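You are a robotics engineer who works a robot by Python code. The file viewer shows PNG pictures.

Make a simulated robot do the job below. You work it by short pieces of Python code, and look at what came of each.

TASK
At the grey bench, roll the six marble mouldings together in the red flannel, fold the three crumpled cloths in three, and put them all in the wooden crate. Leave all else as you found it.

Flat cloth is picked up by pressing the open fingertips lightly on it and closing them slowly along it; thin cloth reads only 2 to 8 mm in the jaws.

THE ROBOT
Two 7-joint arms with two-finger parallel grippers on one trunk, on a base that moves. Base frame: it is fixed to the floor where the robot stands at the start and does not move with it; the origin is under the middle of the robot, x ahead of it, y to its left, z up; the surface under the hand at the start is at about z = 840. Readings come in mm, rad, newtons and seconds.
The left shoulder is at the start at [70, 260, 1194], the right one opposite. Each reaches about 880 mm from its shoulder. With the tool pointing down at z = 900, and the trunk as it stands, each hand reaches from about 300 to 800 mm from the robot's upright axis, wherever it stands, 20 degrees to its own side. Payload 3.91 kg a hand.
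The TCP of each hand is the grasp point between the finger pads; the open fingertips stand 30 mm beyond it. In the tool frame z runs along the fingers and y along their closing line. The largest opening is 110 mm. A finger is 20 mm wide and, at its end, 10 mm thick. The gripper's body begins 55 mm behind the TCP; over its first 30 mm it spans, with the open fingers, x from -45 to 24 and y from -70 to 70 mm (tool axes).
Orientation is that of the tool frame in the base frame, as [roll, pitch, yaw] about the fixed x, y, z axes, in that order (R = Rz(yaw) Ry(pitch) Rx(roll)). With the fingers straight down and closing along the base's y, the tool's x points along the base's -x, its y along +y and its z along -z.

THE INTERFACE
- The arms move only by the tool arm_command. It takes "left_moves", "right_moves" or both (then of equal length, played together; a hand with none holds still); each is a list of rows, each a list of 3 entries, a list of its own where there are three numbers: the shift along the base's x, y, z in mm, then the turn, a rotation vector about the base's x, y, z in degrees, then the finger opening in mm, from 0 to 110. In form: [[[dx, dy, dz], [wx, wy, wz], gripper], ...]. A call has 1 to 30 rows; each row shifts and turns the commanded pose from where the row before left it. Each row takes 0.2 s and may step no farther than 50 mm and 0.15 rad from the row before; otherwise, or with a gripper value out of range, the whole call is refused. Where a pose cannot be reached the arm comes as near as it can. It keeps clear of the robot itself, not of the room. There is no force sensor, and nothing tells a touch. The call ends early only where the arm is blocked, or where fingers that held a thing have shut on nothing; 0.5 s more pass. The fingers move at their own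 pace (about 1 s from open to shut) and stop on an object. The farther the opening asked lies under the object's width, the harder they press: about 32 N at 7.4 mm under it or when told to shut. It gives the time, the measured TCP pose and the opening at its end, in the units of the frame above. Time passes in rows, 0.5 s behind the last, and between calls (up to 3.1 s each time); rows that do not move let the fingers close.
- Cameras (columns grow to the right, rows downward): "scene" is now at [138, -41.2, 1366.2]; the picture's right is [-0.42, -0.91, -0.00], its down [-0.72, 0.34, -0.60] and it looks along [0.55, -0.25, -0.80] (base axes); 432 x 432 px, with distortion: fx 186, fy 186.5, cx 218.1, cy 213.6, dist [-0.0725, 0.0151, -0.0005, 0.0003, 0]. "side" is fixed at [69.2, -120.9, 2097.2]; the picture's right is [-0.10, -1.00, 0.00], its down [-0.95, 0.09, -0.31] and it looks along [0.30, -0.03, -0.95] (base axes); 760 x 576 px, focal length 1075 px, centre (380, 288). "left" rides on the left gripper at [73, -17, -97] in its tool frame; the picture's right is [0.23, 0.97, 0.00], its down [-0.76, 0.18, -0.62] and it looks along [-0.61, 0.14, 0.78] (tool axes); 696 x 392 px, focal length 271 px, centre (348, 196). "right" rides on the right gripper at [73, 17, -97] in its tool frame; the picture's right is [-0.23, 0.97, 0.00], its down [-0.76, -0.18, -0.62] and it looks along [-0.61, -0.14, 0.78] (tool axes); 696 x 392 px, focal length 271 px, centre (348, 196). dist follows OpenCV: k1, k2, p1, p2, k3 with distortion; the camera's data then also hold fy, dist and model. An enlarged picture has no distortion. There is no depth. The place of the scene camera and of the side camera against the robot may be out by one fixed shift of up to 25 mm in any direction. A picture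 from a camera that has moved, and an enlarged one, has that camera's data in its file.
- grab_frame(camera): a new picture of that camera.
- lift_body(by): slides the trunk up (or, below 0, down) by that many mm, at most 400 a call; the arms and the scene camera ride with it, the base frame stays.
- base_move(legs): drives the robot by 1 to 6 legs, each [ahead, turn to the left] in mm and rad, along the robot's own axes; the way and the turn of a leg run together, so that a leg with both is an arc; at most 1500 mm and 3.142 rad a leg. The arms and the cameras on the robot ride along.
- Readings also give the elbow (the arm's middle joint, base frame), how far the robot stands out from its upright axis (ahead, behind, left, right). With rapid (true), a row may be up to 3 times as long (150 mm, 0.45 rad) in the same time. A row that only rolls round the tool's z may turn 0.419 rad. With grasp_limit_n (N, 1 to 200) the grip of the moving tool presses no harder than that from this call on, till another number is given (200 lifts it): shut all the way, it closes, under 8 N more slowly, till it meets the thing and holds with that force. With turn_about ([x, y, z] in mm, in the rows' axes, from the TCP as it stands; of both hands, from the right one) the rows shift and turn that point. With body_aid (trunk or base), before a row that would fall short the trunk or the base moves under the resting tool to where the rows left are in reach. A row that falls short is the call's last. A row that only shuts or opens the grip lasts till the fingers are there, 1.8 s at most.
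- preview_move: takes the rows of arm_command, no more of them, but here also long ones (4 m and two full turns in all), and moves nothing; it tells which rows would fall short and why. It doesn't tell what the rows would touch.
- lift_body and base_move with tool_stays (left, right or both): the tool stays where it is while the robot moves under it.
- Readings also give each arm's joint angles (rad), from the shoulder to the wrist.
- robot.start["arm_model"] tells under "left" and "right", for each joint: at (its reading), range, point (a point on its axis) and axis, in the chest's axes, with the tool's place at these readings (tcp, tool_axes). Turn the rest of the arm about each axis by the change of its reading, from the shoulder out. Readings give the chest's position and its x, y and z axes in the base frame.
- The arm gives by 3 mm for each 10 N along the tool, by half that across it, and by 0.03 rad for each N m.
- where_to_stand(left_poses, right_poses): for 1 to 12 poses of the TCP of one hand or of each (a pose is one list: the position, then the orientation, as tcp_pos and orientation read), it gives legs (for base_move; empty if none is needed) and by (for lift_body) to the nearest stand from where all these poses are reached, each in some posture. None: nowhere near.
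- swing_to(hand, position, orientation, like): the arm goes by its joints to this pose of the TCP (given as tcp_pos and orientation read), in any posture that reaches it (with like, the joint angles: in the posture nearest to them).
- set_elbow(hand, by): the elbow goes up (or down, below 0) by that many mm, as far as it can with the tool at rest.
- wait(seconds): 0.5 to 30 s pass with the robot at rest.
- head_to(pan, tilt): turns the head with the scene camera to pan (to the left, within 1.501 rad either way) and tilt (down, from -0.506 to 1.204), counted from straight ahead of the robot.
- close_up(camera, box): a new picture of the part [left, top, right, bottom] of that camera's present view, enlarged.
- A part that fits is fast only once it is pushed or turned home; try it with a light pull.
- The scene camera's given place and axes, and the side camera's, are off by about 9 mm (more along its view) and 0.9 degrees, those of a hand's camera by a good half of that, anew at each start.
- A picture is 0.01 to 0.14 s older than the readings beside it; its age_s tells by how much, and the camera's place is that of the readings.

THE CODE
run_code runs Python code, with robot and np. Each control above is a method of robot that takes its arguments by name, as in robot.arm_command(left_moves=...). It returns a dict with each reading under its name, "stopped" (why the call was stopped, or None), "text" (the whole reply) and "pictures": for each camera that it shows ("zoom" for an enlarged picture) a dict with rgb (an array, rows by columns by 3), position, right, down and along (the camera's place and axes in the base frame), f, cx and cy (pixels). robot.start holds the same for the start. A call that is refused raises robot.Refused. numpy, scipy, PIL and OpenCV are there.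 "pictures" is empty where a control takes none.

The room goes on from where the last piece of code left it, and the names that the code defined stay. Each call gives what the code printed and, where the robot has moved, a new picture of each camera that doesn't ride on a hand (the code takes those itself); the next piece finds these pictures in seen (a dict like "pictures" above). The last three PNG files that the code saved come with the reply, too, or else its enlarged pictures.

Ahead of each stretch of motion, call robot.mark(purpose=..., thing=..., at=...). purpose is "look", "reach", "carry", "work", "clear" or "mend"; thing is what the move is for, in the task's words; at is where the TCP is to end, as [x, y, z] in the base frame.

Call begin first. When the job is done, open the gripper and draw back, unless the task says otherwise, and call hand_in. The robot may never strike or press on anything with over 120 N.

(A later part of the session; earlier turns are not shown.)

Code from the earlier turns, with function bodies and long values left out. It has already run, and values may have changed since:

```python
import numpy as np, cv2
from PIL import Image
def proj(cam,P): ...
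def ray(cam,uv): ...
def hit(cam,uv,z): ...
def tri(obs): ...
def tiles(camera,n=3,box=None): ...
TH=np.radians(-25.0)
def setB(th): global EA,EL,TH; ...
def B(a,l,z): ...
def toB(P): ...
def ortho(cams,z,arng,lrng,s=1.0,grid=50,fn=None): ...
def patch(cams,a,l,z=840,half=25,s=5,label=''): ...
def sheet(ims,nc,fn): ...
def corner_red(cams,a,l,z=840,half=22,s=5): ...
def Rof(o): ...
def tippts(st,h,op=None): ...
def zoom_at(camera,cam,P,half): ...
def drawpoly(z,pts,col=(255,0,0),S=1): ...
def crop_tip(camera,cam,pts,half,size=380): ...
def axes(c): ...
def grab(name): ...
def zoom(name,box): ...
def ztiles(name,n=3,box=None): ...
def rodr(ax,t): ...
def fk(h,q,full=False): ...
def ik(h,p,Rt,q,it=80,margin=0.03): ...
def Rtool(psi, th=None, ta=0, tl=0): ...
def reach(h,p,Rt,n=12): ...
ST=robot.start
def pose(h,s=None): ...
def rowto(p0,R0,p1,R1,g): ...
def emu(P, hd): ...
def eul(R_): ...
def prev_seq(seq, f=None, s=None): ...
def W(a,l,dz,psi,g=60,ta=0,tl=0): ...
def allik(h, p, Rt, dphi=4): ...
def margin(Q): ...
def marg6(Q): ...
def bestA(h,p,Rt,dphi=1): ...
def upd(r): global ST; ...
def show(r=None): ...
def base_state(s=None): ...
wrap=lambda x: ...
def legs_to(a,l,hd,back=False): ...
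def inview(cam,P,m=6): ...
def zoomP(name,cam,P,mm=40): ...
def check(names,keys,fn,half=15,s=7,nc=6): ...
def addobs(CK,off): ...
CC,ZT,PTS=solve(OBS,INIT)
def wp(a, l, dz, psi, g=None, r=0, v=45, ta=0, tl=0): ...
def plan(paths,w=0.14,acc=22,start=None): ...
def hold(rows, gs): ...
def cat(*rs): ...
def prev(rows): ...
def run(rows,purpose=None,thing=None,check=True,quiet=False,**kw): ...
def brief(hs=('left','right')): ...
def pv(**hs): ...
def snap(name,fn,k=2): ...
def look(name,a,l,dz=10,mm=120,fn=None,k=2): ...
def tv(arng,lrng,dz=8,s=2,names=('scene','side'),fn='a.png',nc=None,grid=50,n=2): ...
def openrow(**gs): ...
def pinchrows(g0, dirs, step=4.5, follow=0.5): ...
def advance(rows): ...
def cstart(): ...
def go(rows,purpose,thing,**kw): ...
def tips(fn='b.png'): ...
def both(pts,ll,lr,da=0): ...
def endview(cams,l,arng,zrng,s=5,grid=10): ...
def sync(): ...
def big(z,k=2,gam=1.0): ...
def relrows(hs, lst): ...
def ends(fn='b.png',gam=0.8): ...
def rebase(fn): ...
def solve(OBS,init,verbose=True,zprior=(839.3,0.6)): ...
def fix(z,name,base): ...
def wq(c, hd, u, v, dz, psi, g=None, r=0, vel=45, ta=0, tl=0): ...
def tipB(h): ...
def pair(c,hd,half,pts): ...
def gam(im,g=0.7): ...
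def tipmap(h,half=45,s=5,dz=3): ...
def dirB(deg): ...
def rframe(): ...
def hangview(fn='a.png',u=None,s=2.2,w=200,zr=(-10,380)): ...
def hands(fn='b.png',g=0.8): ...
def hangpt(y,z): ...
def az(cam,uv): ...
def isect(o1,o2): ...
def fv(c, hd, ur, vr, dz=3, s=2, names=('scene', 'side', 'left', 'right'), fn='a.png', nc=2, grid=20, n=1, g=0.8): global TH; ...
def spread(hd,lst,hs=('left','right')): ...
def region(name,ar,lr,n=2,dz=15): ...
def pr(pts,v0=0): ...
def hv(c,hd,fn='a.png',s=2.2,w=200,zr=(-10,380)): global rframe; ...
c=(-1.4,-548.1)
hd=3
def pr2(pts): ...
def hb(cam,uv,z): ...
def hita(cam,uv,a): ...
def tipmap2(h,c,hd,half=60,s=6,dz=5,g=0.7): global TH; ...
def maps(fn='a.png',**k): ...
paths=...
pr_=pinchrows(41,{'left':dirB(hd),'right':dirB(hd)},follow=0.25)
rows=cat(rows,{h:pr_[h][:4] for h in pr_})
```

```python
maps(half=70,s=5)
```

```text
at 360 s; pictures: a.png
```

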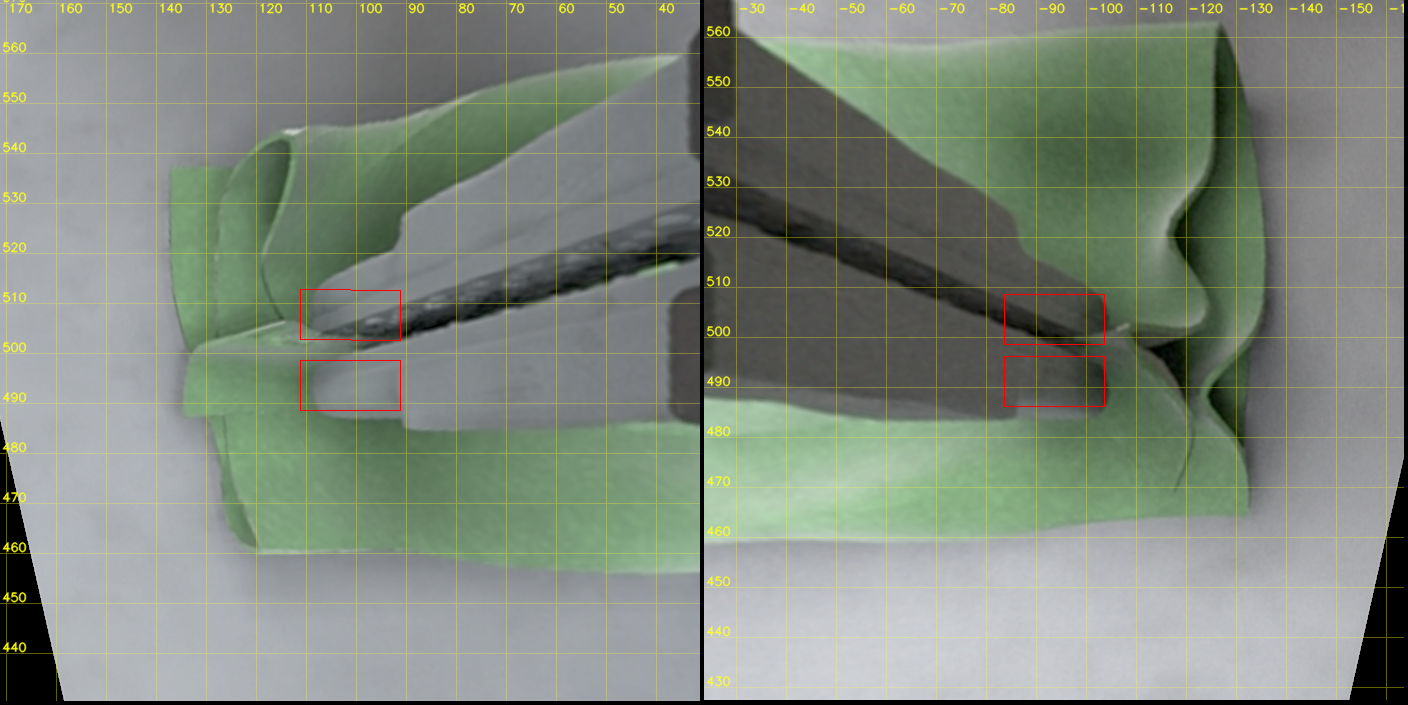

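```python
def sc(h,ui,v,g,hi,D=2.8,cap=5.5,th=None,**k):
    # scoop pose: inner pad at ui, its tip at height hi, outer tip D lower
    th=min(cap,np.degrees(np.arcsin(D/(g+10)))) if th is None else th
    return wq(c,hd,ui-g/2,v,hi-g/2*np.sin(np.radians(th)),90 if h=='left' else -90,g=g,ta=th,**k)
VL,VR=101,-94
paths={'left':[sc('left',507,VL,36,2.6,th=0,vel=4,r=1),sc('left',509,VL,59,2.8,th=0.3,vel=5,r=1),sc('left',509,VL,59,1.2,vel=3)],
       'right':[sc('right',503,VR,36,2.8,th=0,vel=4,r=1),sc('right',505,VR,59,3.0,th=0.3,vel=5,r=1),sc('right',505,VR,59,1.5,vel=3)]}
rows=plan(paths,start=cstart()); print([r[2] for r in rows['left']])
go(rows,'mend','green cloth')
maps(half=70,s=5); tips('b.png')
```

```text
[9.6, 19.3, 29.0, 39.0, 49.7, 59.0, 59.0]
rows 7
  left tips [ 472.9 -422.2    5.2] psi 93.1 lean [ 2.1 -0. ] open 58.5 q [1.83, 0.18, -2.17, 2.07, -0.99, -0.05, 2.35] chest z 1192.7 t 362.2
  right tips [ 479.2 -616.     3.4] psi -86.7 lean [2.5 0.3] open 58.8 q [1.79, 0.04, -2.17, 1.6, -0.95, 0.17, 1.0] chest z 1192.7 t 362.2
   meas-cmd {'left': [0.9, -0.0, 5.2], 'right': [0.8, 1.1, 3.1]}
at 362 s; pictures: scene, side, a.png, b.png
```

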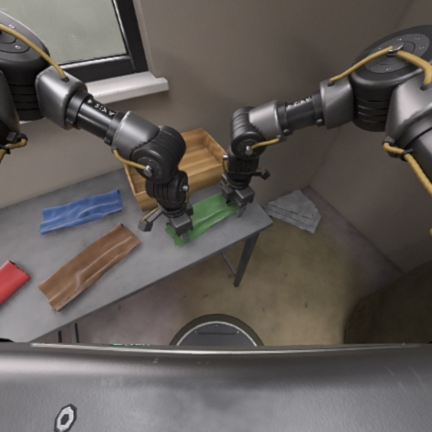

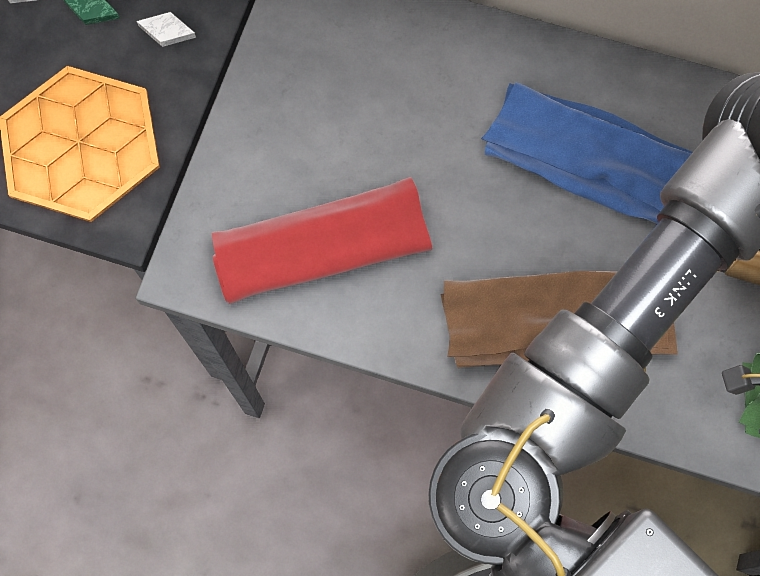

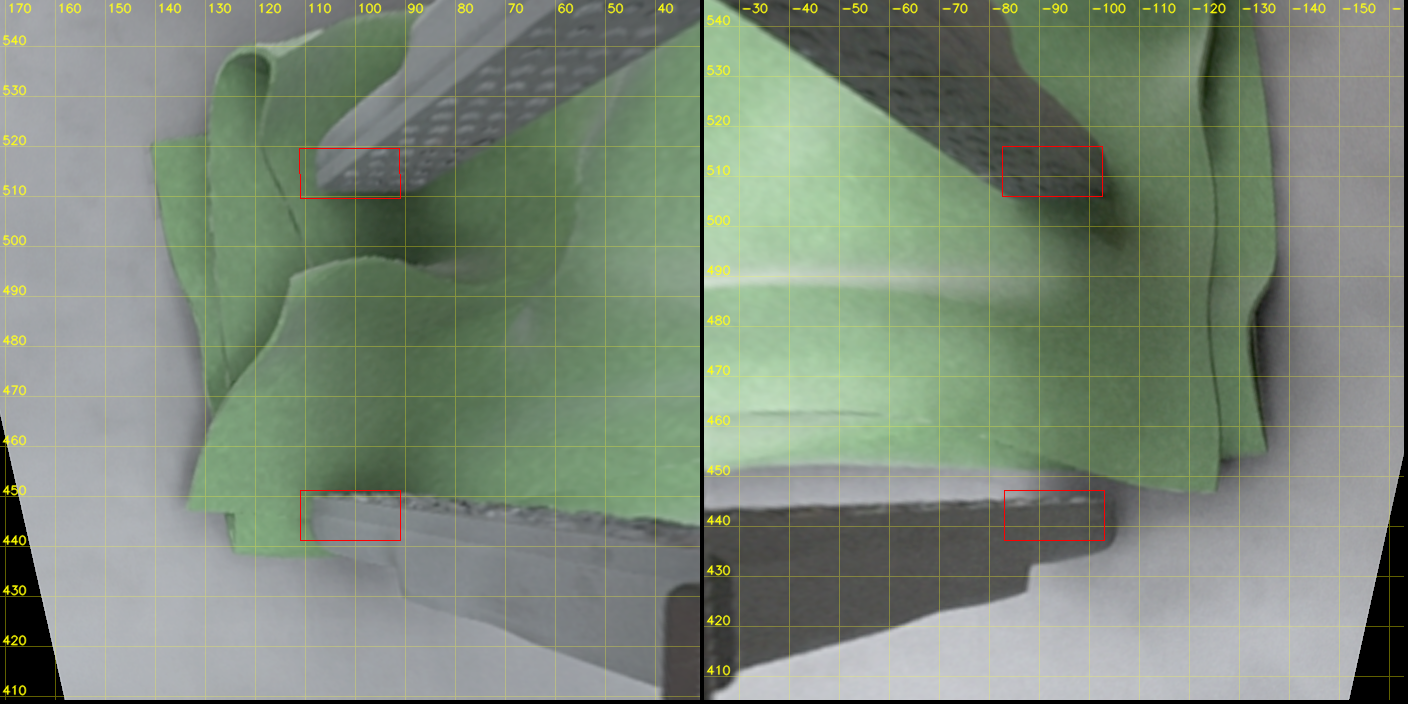

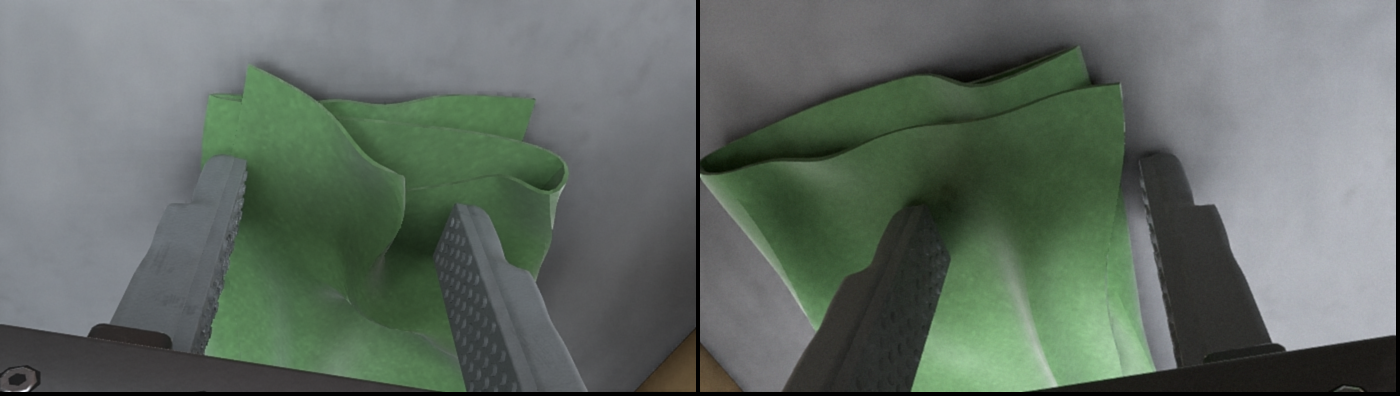

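```python
paths={'left':[sc('left',509,VL,59,13,vel=6,r=3),sc('left',489,VL,57,13,D=4,vel=8,r=3),sc('left',489,VL,57,2.4,D=4,vel=4)]}
go(paths,'mend','green cloth')
maps(half=70,s=5); tips('b.png')
```

```text
rows 7
  left tips [ 453.8 -422.5    3.6] psi 93.1 lean [3.5 0.3] open 55.4 q [1.82, 0.13, -2.16, 2.12, -1.02, -0.09, 2.45] chest z 1192.7 t 363.8
   meas-cmd {'left': [0.6, 0.5, 2.9]}
at 364 s; pictures: scene, side, a.png, b.png
```

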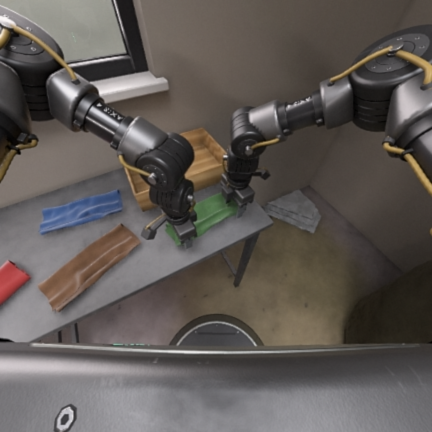

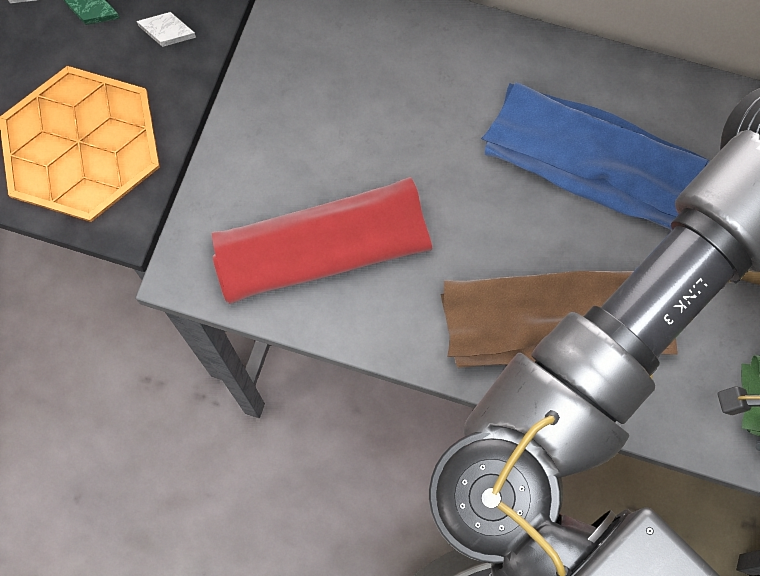

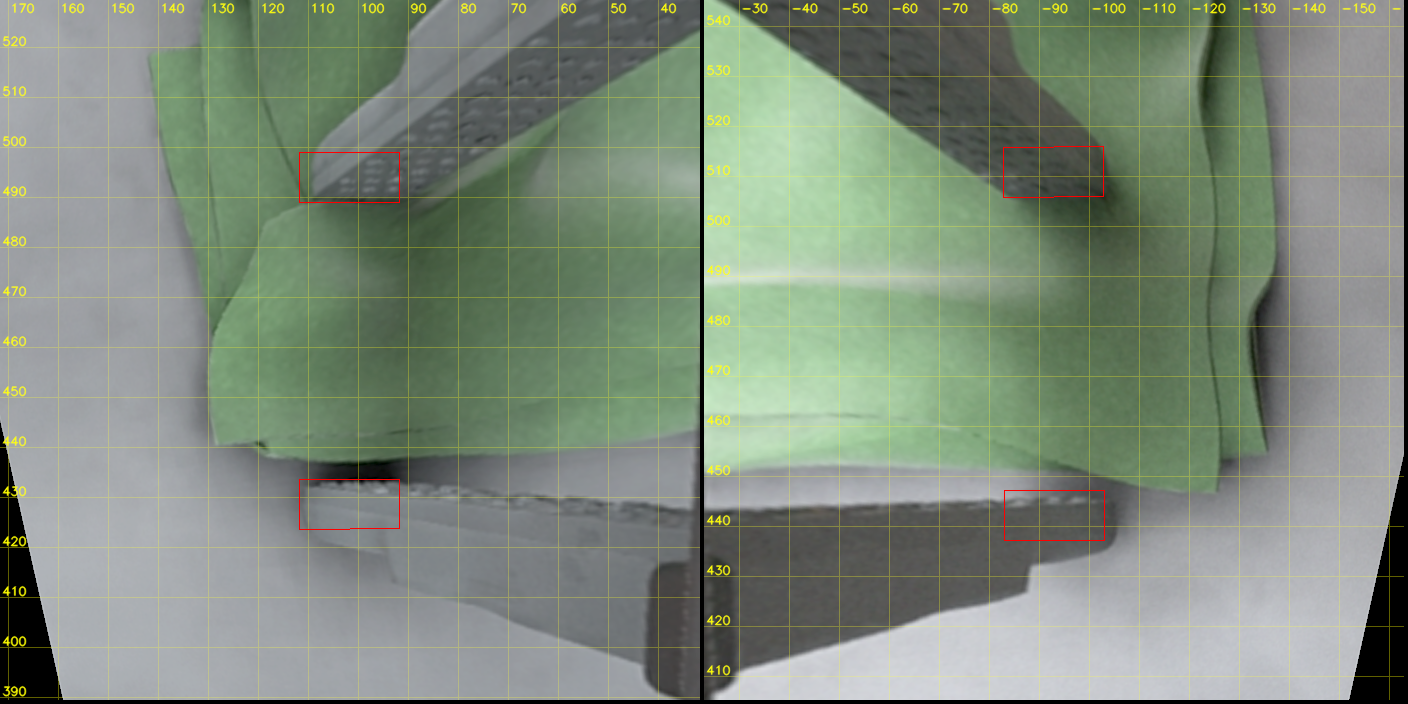

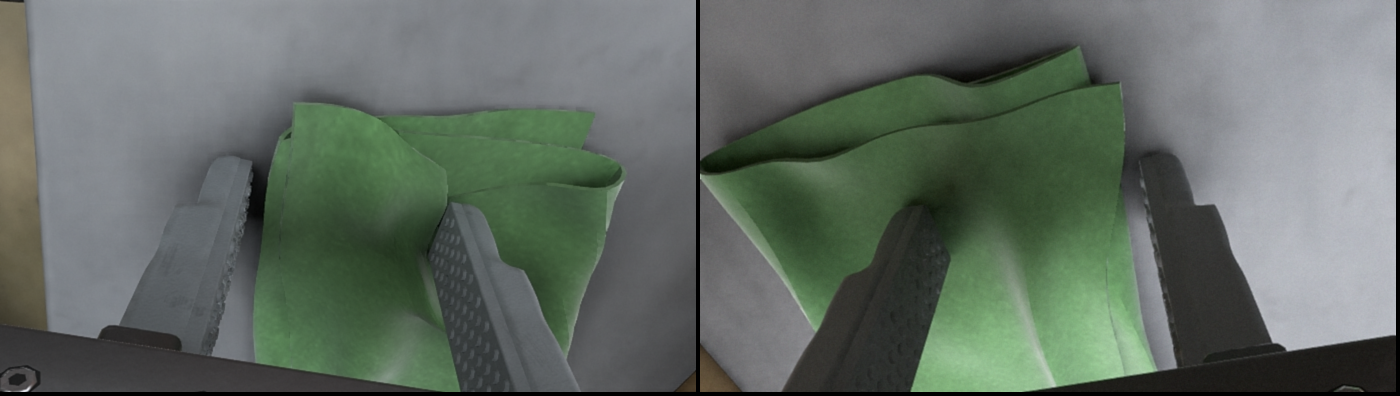

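```python
def scoop(hs,gs,vel=3):
    # hs: hand -> (ui, v, hi, D)
    return {h:[sc(h,ui,v,g,hi,D=D,vel=vel,r=0.5) for g in gs] for h,(ui,v,hi,D) in hs.items()}
def rows_of(paths):
    out={}
    st=cstart()
    for h,ws in paths.items():
        p,R_=st[h][:2]; rr=[]
        for w in ws: rr.append(rowto(p,R_,w['p'],w['R'],w['g'])); p,R_=w['p'],w['R']
        out[h]=rr
    return out
HS={'left':(490,VL,2.2,3.8),'right':(506,VR,1.5,2.9)}
go(rows_of(scoop(HS,[51,44,37,30,24])),'mend','green cloth')
tips('b.png')
```

```text
rows 5
  left tips [ 469.2 -422.3    4. ] psi 93.0 lean [5.6 0. ] open 23.8 q [1.83, 0.14, -2.17, 2.1, -1.03, -0.11, 2.42] chest z 1192.6 t 365.2
  right tips [ 494.8 -615.4    3.5] psi -86.8 lean [4.7 0.1] open 22.4 q [1.78, 0.03, -2.17, 1.56, -0.94, 0.15, 0.99] chest z 1192.6 t 365.2
   meas-cmd {'left': [-1.5, 0.1, 3.0], 'right': [-1.9, 0.8, 3.0]}
at 367 s; pictures: scene, side, b.png
```

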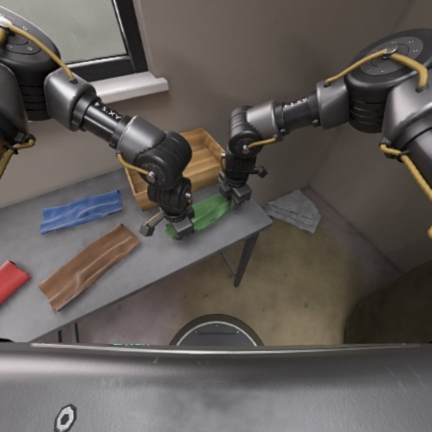

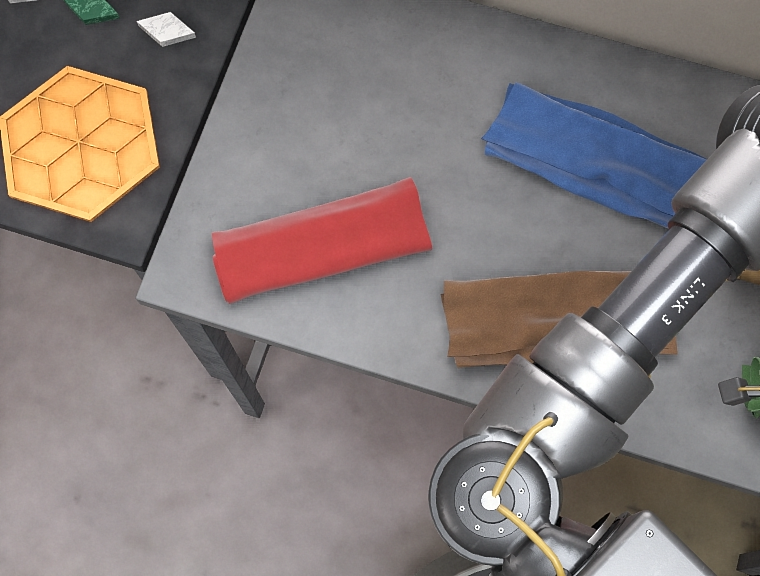

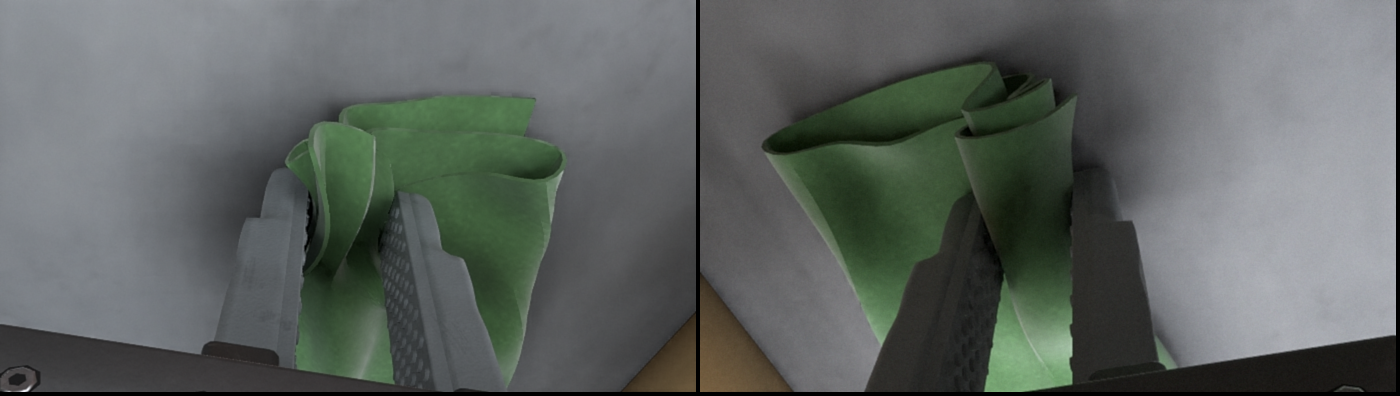

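```python
rows=rows_of(scoop(HS,[18,12,7]))
rows=hold(rows,[0,0])
go(rows,'mend','green cloth')
tips('b.png')
```

```text
rows 5
  left tips [ 478.4 -422.     4.5] psi 93.1 lean [5.6 0.1] open 10.2 q [1.84, 0.15, -2.19, 2.08, -1.01, -0.1, 2.4] chest z 1192.1 t 372.2
  right tips [ 504.5 -614.4    3.9] psi -86.9 lean [5.8 0.3] open 10.2 q [1.78, 0.02, -2.16, 1.54, -0.93, 0.14, 0.98] chest z 1192.1 t 372.2
   meas-cmd {'left': [-0.8, -0.1, 2.7], 'right': [-1.0, 1.3, 2.8]}
at 372 s; pictures: scene, side, b.png
```

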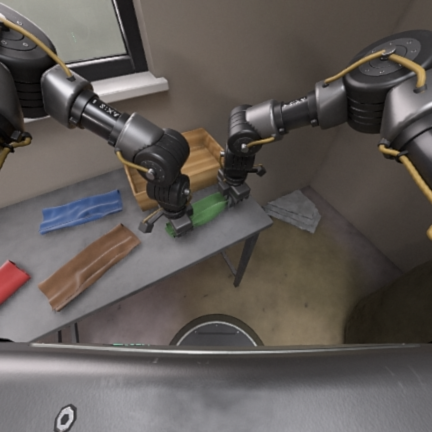

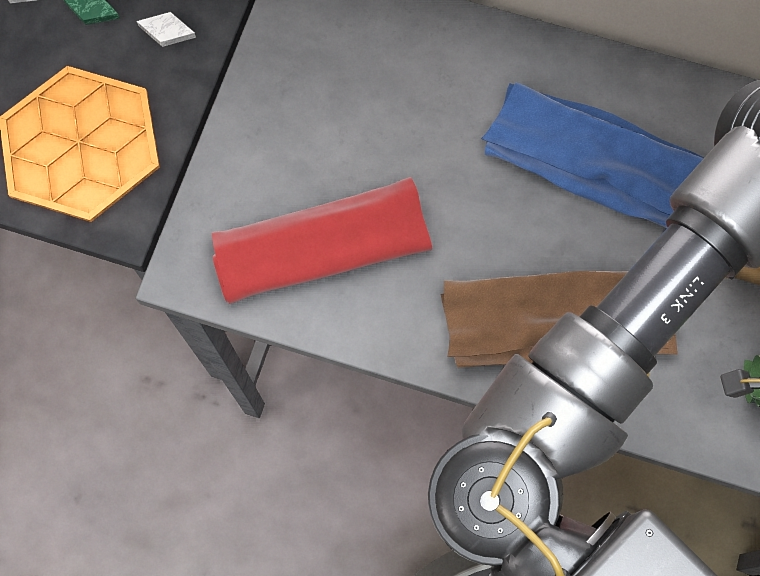

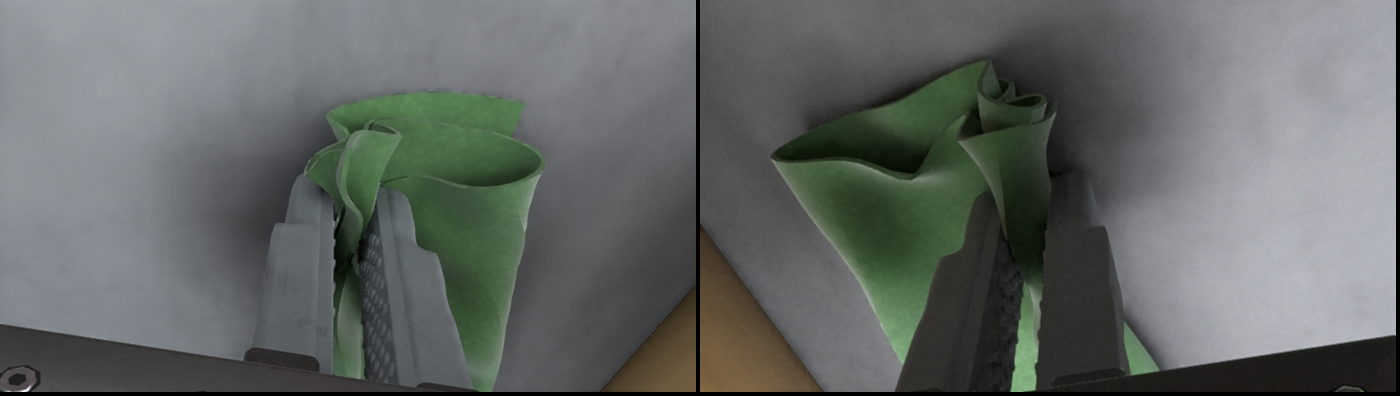

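```python
def remap(w,cb,hb):
    # pose w (bench) as seen from a base at cb,hb -> the same pose against the base as it stands
    c0,h0=rframe(); Rz=rodr([0,0,1],np.radians(h0-hb)); w=dict(w)
    w['p']=B(c0[0],c0[1],0)+Rz@(w['p']-B(cb[0],cb[1],0)); w['R']=Rz@w['R']; return w
def remaps(paths,cb,hb): return {h:[remap(w,cb,hb) for w in ws] for h,ws in paths.items()}
CB=(157,-359.5); HB=-11
LC=-500; HALF=97.5
def cr(pts,lc=None): 
    lc=LC if lc is None else lc
    return {'left':[wp(p[0],lc+HALF,p[1],90,**p[2]) for p in pts],'right':[wp(p[0],lc-HALF,p[1],-90,**p[2]) for p in pts]}
carry=cr([(690,175,dict(ta=8))]); 
lay=cr([(800,140,dict(ta=20,r=20)),(832,66,dict(ta=20,r=10)),(790,25,dict(ta=10,r=10)),(762,14,dict())])
full={h:carry[h]+lay[h] for h in carry}
print(prev(plan(remaps(full,CB,HB),start=cstart())))
cm=remaps(carry,CB,HB)
print({h:np.round(toB(cm[h][0]['p']),0) for h in cm})
```

```text
every row is in reach
{'left': array([ 531., -520., 1043.]), 'right': array([ 472., -706., 1043.])}
at 372 s; pictures: scene, side
```

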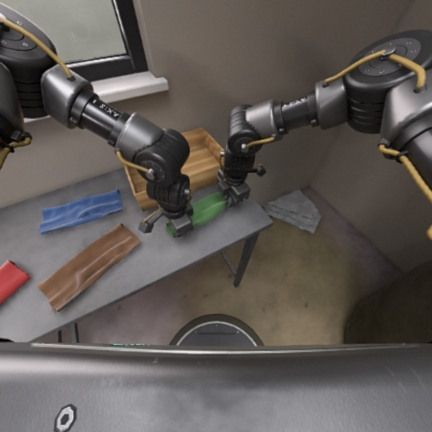

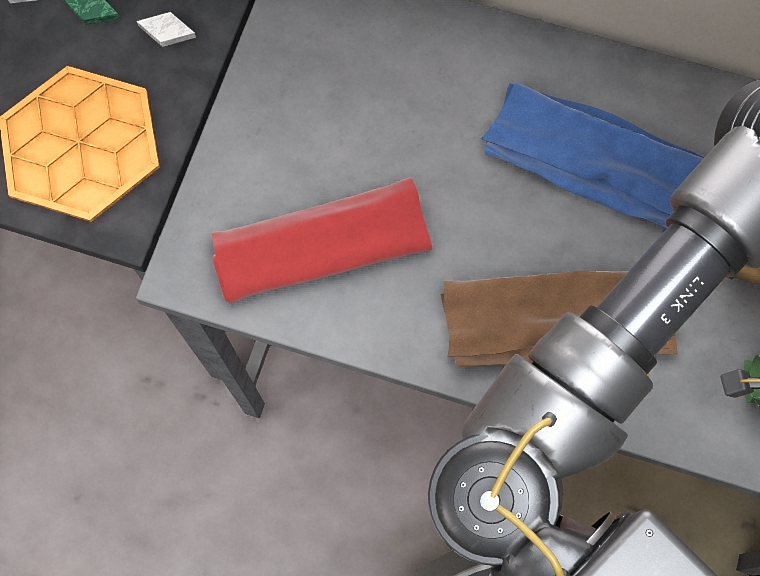

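```python
paths={'left':[wp(483,-423,25,95,ta=5,v=9,r=8),wp(497,-440,80,92,ta=6,v=16)],'right':[wp(506,-616,25,-85,ta=5,v=9,r=8),wp(503,-635,80,-88,ta=6,v=16)]}
go(paths,'carry','green cloth')
tips('b.png'); z=look('scene',500,-535,50,190); Image.fromarray(big(z,2,0.6)).save('c.png')
```

```text
rows 7
  left tips [ 496.8 -439.7   80.4] psi 92.3 lean [5.9 0.1] open 6.5 q [2.0, 0.18, -2.1, 2.06, -1.06, 0.1, 2.35] chest z 1192.4 t 374.1
  right tips [ 503.5 -634.2   80.1] psi -87.9 lean [6.  0.1] open 5.4 q [1.93, 0.09, -2.12, 1.61, -0.99, 0.25, 1.0] chest z 1192.4 t 374.1
   meas-cmd {'left': [-0.1, 0.2, 0.5], 'right': [0.5, 0.8, 0.1]}
at 375 s; pictures: scene, side, b.png, c.png
```

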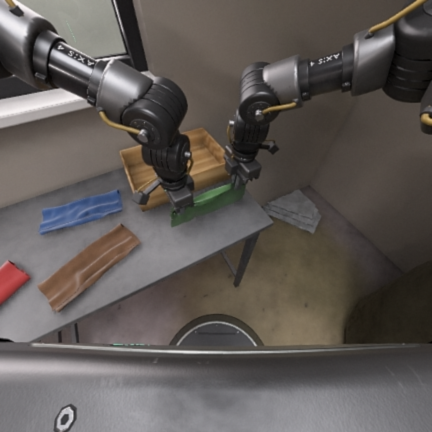

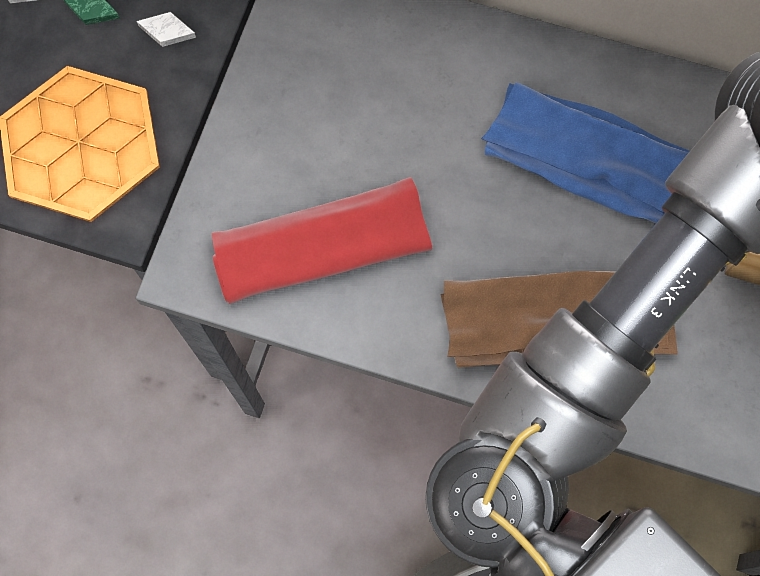

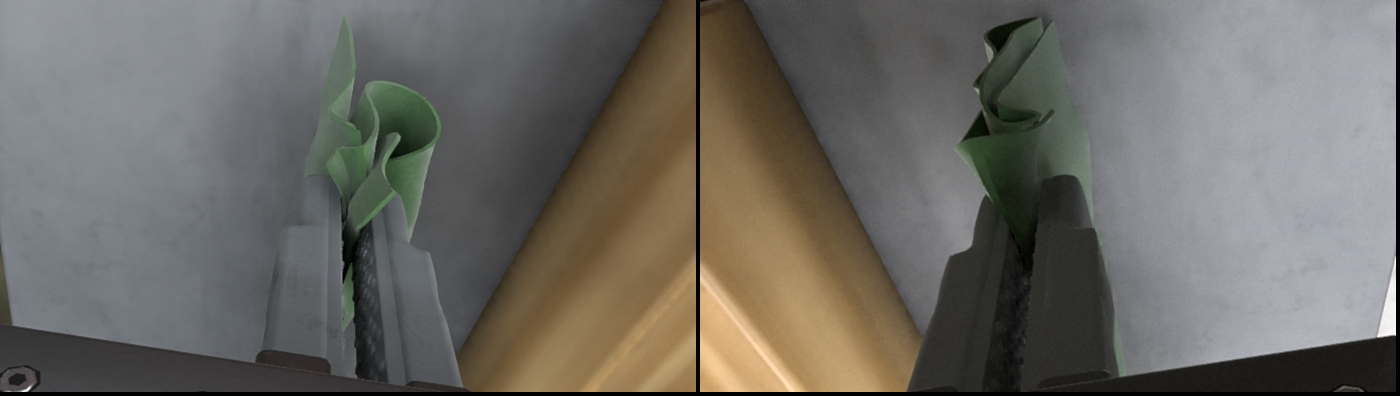

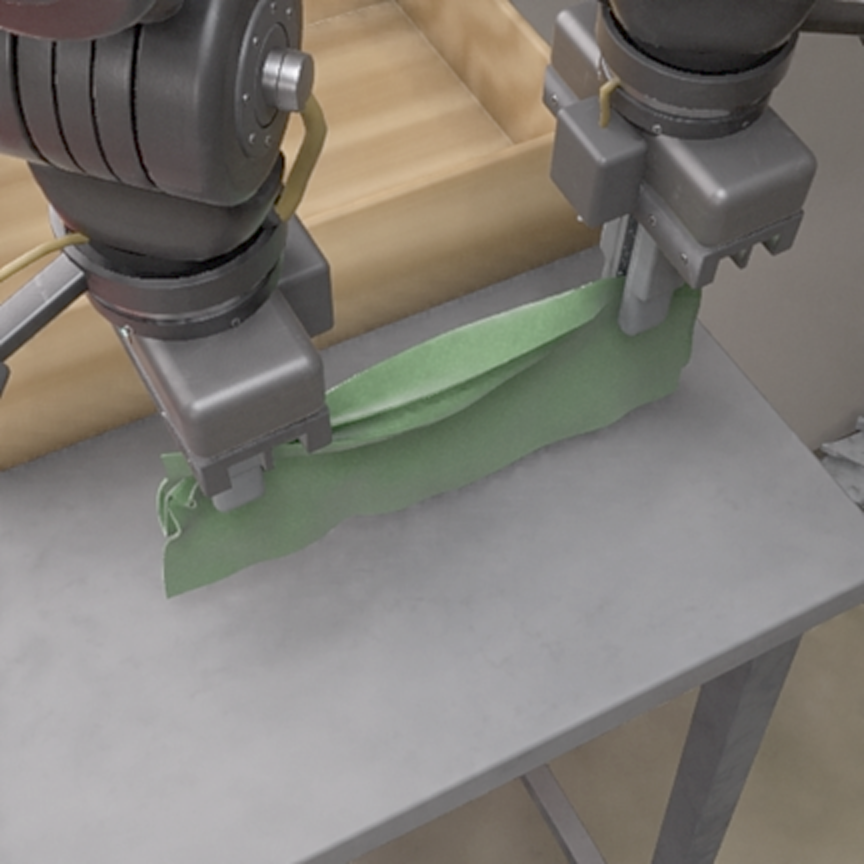

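```python
carry=cr([(690,185,dict(ta=8,v=28))]); cm=remaps(carry,CB,HB)
go(cm,'carry','green cloth')
robot.mark(purpose='carry',thing='green cloth',at=[float(x) for x in B(690,LC+HALF,ZT+215)])
c0,h0=rframe(); print(c0,h0)
rebase(lambda: robot.base_move(legs=[[122.,float(np.radians(HB-h0))]]))
tips('b.png')
fv((0,0),0,(590,900),(-720,-310),names=('scene',),s=2,n=2,fn='a.png',nc=1,dz=8)
hands('c.png')
```

```text
rows 6
  left tips [ 537.8 -521.3  185.1] psi 72.5 lean [ 7.4 -2.6] open 6.1 q [2.18, 0.07, -2.08, 1.73, -1.06, 0.39, 1.83] chest z 1193.1 t 376.7
  right tips [ 478.8 -706.9  184.4] psi -107.6 lean [ 7.8 -2.3] open 5.4 q [2.1, 0.27, -2.04, 1.69, -1.14, 0.34, 1.22] chest z 1193.1 t 376.7
   meas-cmd {'left': [0.9, 0.7, 0.1], 'right': [0.6, 0.9, -0.6]}
[  42.0937358  -319.90368458] -28.569742155089656
base at [ 157.2 -360.6 1193.2] heading -10.9 stopped None
  left tips [ 690.5 -402.6  183.8] psi 90.2 lean [7.8 0. ] open 6.1 q [2.17, 0.07, -2.08, 1.72, -1.06, 0.4, 1.82] chest z 1193.2 t 378.9
  right tips [ 690.5 -597.   183.9] psi -90.0 lean [8.  0.1] open 5.4 q [2.12, 0.26, -2.06, 1.69, -1.12, 0.35, 1.22] chest z 1193.2 t 378.9
at 379 s; pictures: scene, side, b.png, a.png, c.png
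```

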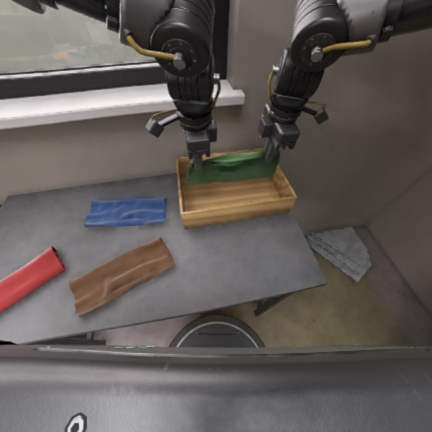

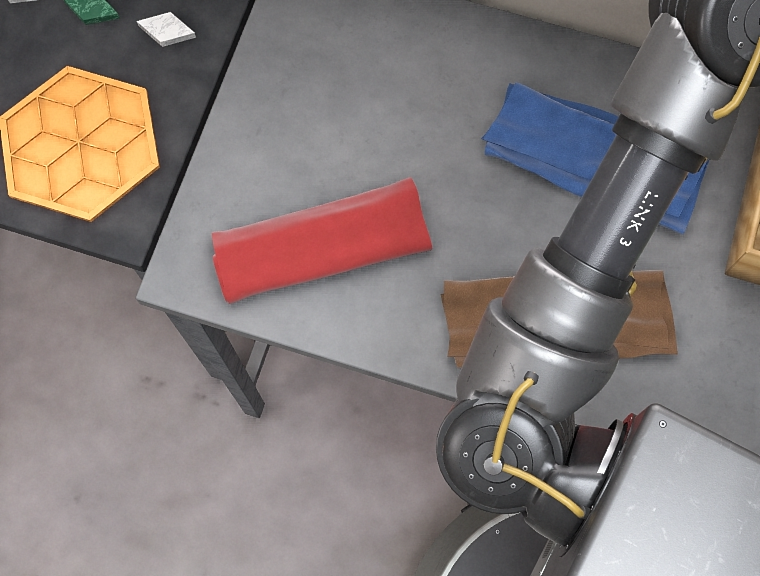

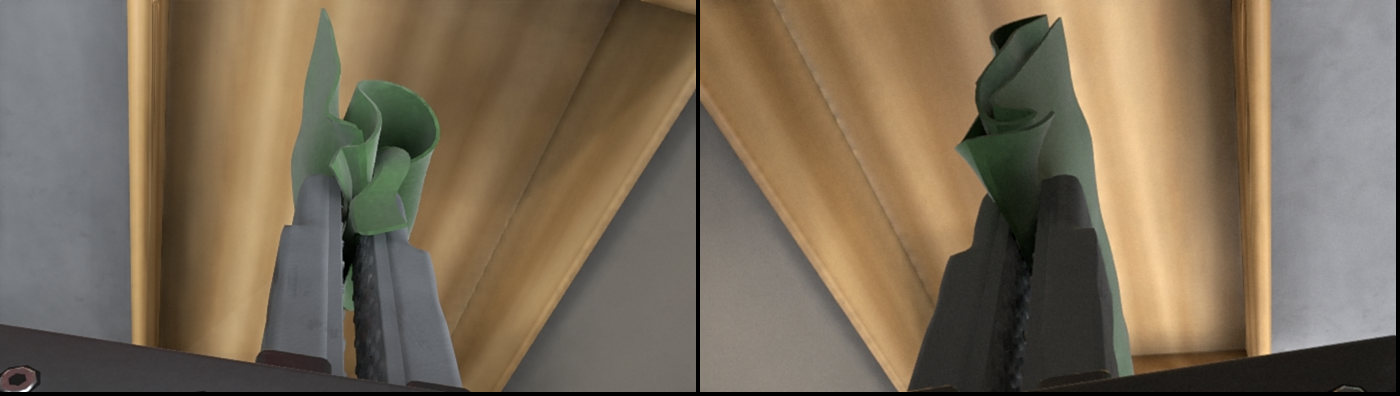

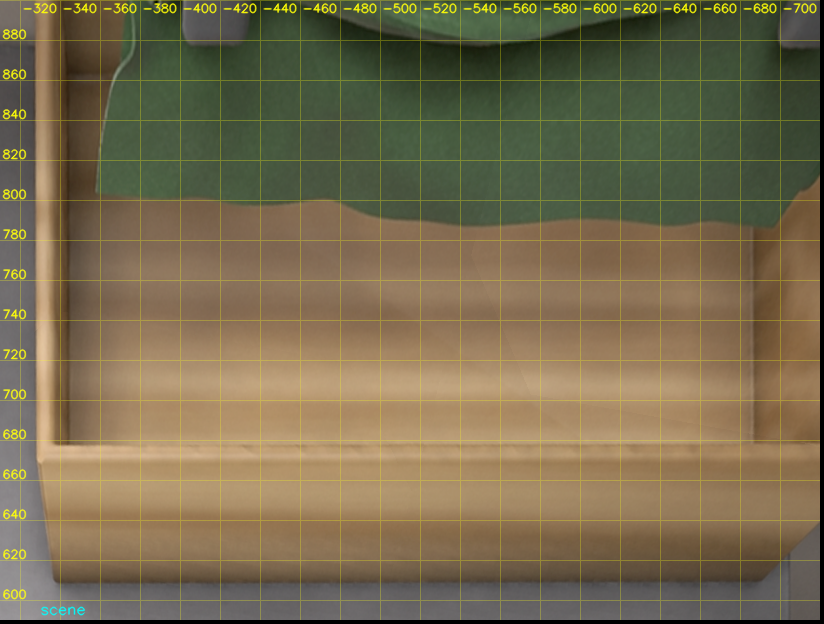

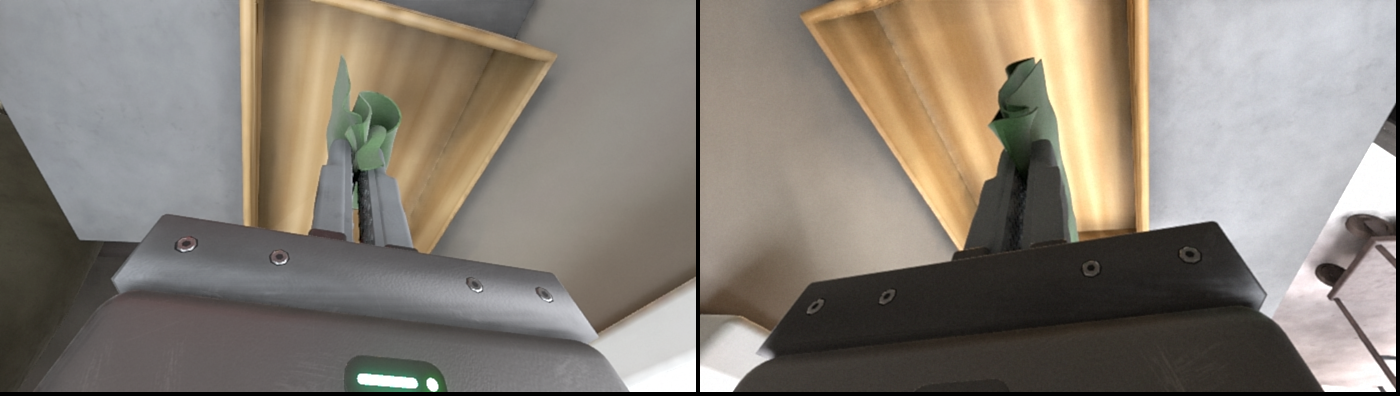

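```python
fv((0,0),0,(820,900),(-440,-320),names=('left','scene'),s=4,n=1,fn='a.png',nc=2,dz=8,grid=10)
fv((0,0),0,(820,900),(-720,-600),names=('right','scene'),s=4,n=1,fn='b.png',nc=2,dz=8,grid=10)
zl=zoom('left',[430,10,580,110]); zs=zoom('scene',[165,140,215,190])
sheet([big(zl,1,0.7),big(zs,1,0.7)],2,'c.png')
```

```text
at 379 s; pictures: a.png, b.png, c.png
```

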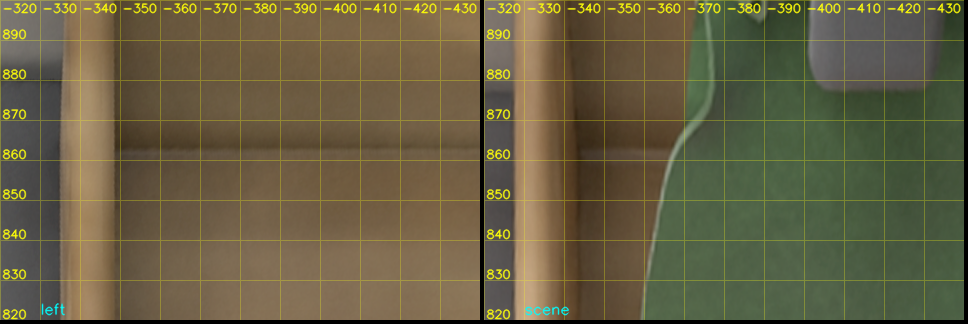

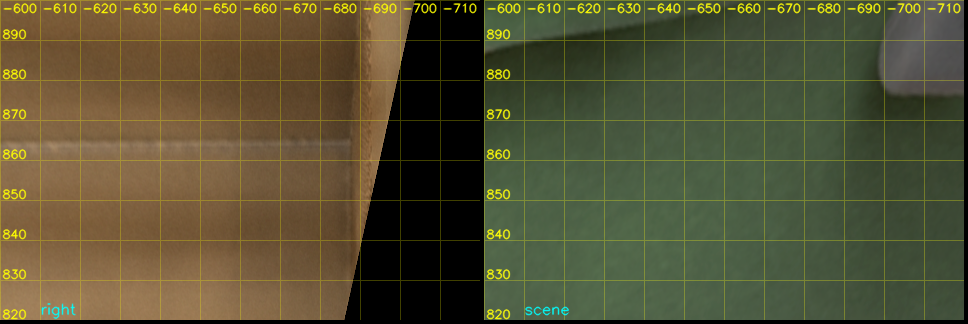

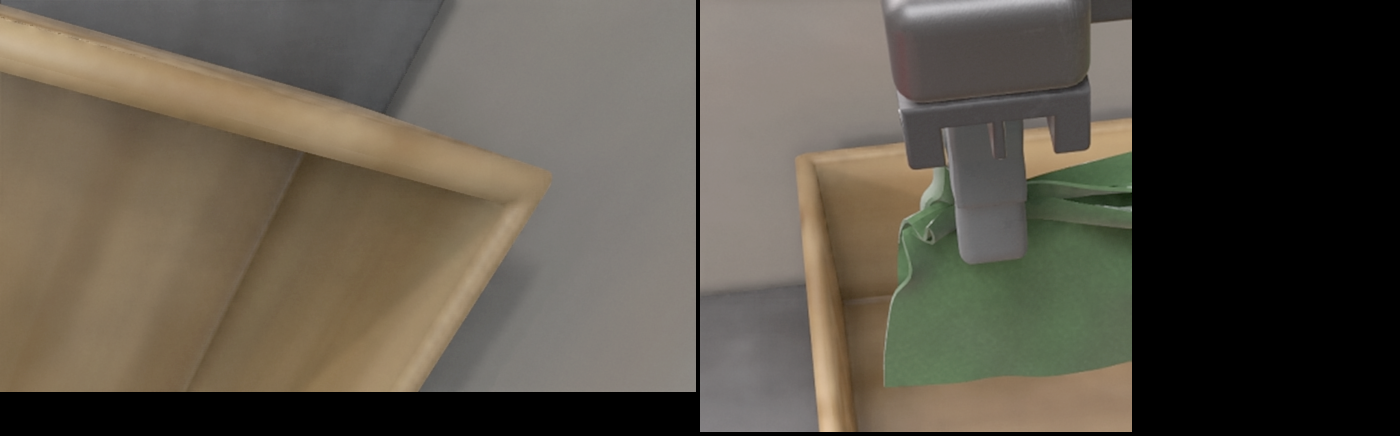

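```python
LC=-508
lay=cr([(795,138,dict(ta=22,r=25,v=28)),(840,86,dict(ta=24,r=8,v=16)),(834,68,dict(ta=22,r=8,v=9)),(800,36,dict(ta=14,r=8,v=10)),(780,22,dict(ta=8,v=8))])
go(lay,'carry','green cloth')
c=(0,0); hd=0
fv((0,0),0,(690,880),(-680,-340),names=('scene','left','right'),s=2,n=1,fn='a.png',nc=2,dz=12)
tips('b.png')
```

```text
rows 18
  left tips [ 778.9 -410.2   23. ] psi 89.9 lean [ 8. -0.] open 6.1 q [1.77, 0.0, -2.16, 1.27, -1.04, 0.22, 1.5] chest z 1192.4 t 383.5
  right tips [ 778.4 -604.8   21.6] psi -90.1 lean [8.3 0.1] open 5.4 q [1.75, 0.1, -2.2, 1.19, -0.96, 0.27, 0.97] chest z 1192.4 t 383.5
   meas-cmd {'left': [-1.1, 0.3, 1.0], 'right': [-1.7, 0.6, -0.4]}
at 383 s; pictures: scene, side, a.png, b.png
```

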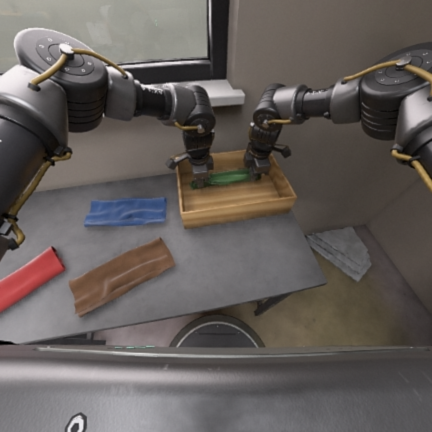

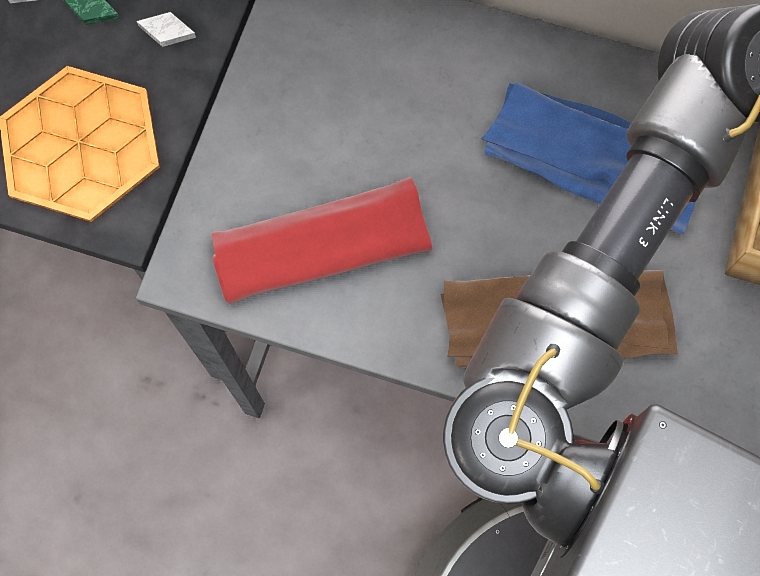

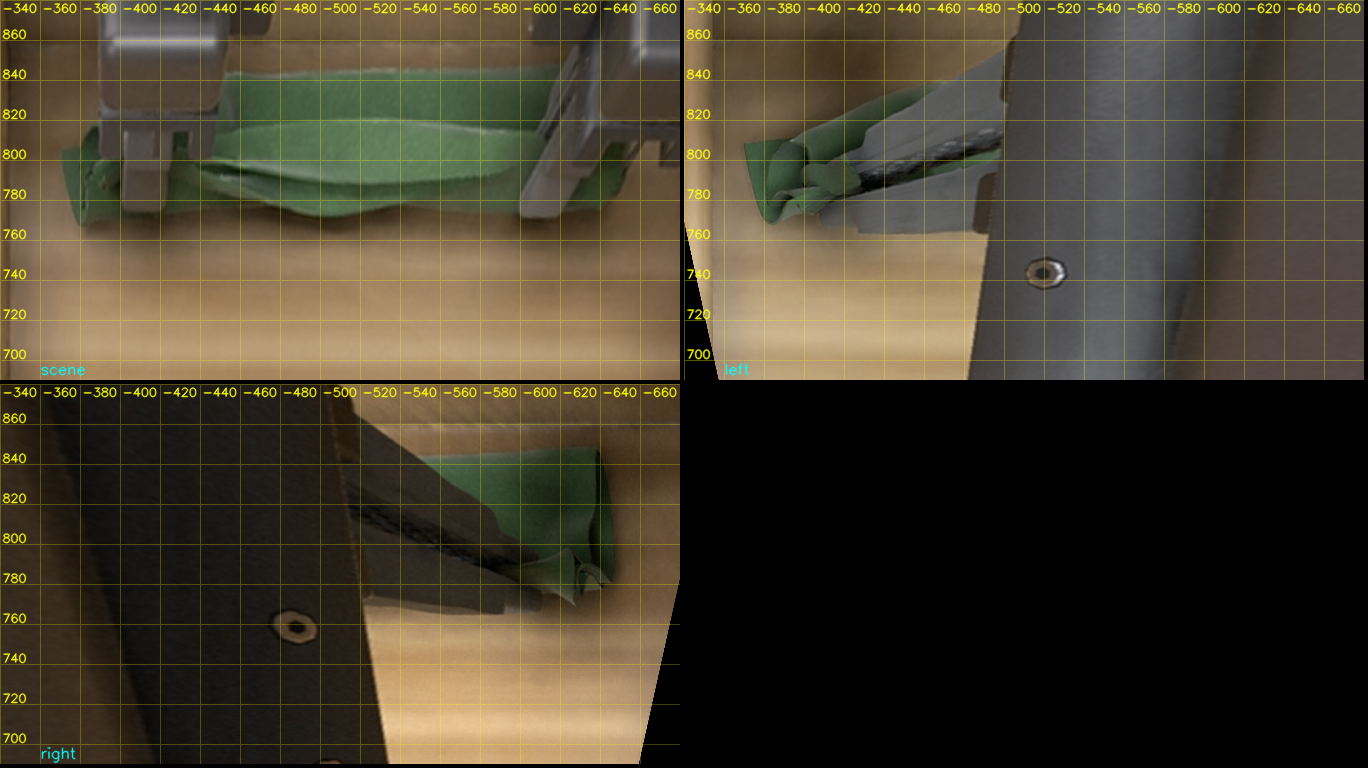

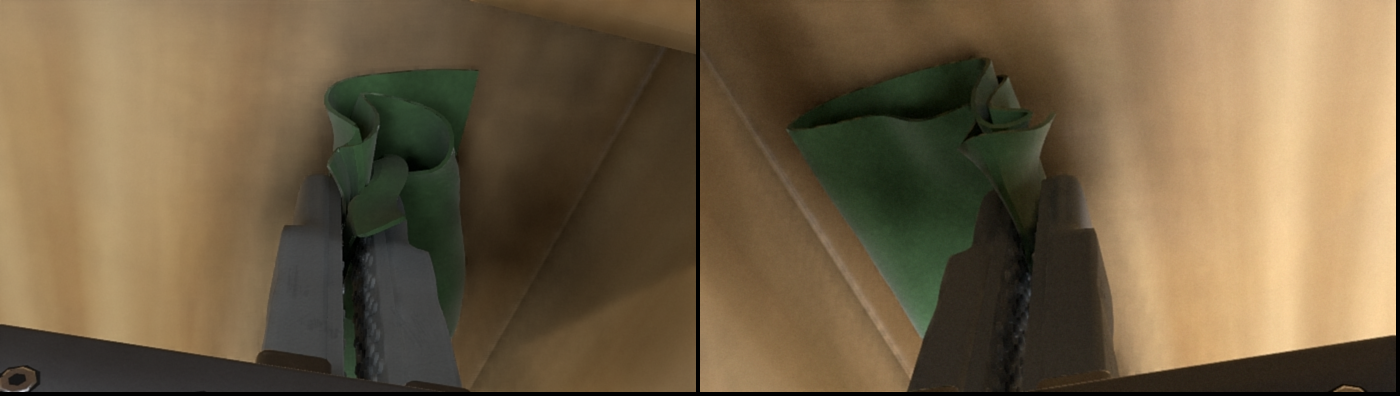

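```python
paths={'left':[wp(772,LC+HALF,19,90,ta=6,v=6,r=2),wp(747,LC+HALF,20,90,ta=3,g=50,v=8)],'right':[wp(772,LC-HALF,19,-90,ta=6,v=6,r=2),wp(747,LC-HALF,20,-90,ta=3,g=50,v=8)]}
paths['left'][0]['g']=0; paths['right'][0]['g']=0
rows=plan(paths,start=cstart()); print([r[2] for r in rows['left']])
go(rows,'clear','green cloth')
fv((0,0),0,(690,880),(-680,-340),names=('scene','left','right'),s=2,n=1,fn='a.png',nc=2,dz=12,g=0.65)
z1=zoom('left',[210,50,500,250]); z2=zoom('right',[190,50,480,250]); sheet([gam(z1['rgb'],0.6),gam(z2['rgb'],0.6)],2,'b.png')
```

```text
[0.0, 7.4, 22.1, 36.7, 50.0]
rows 5
  left tips [ 746.1 -410.4   20.9] psi 89.9 lean [ 3.1 -0. ] open 50.0 q [1.76, 0.02, -2.12, 1.33, -1.07, 0.26, 1.52] chest z 1192.9 t 384.9
  right tips [ 745.8 -605.7   19.3] psi -90.2 lean [ 3. -0.] open 50.0 q [1.77, 0.11, -2.22, 1.26, -0.99, 0.33, 1.01] chest z 1192.9 t 384.9
   meas-cmd {'left': [-1.0, 0.1, 0.9], 'right': [-1.2, -0.2, -0.7]}
at 385 s; pictures: scene, side, a.png, b.png
```

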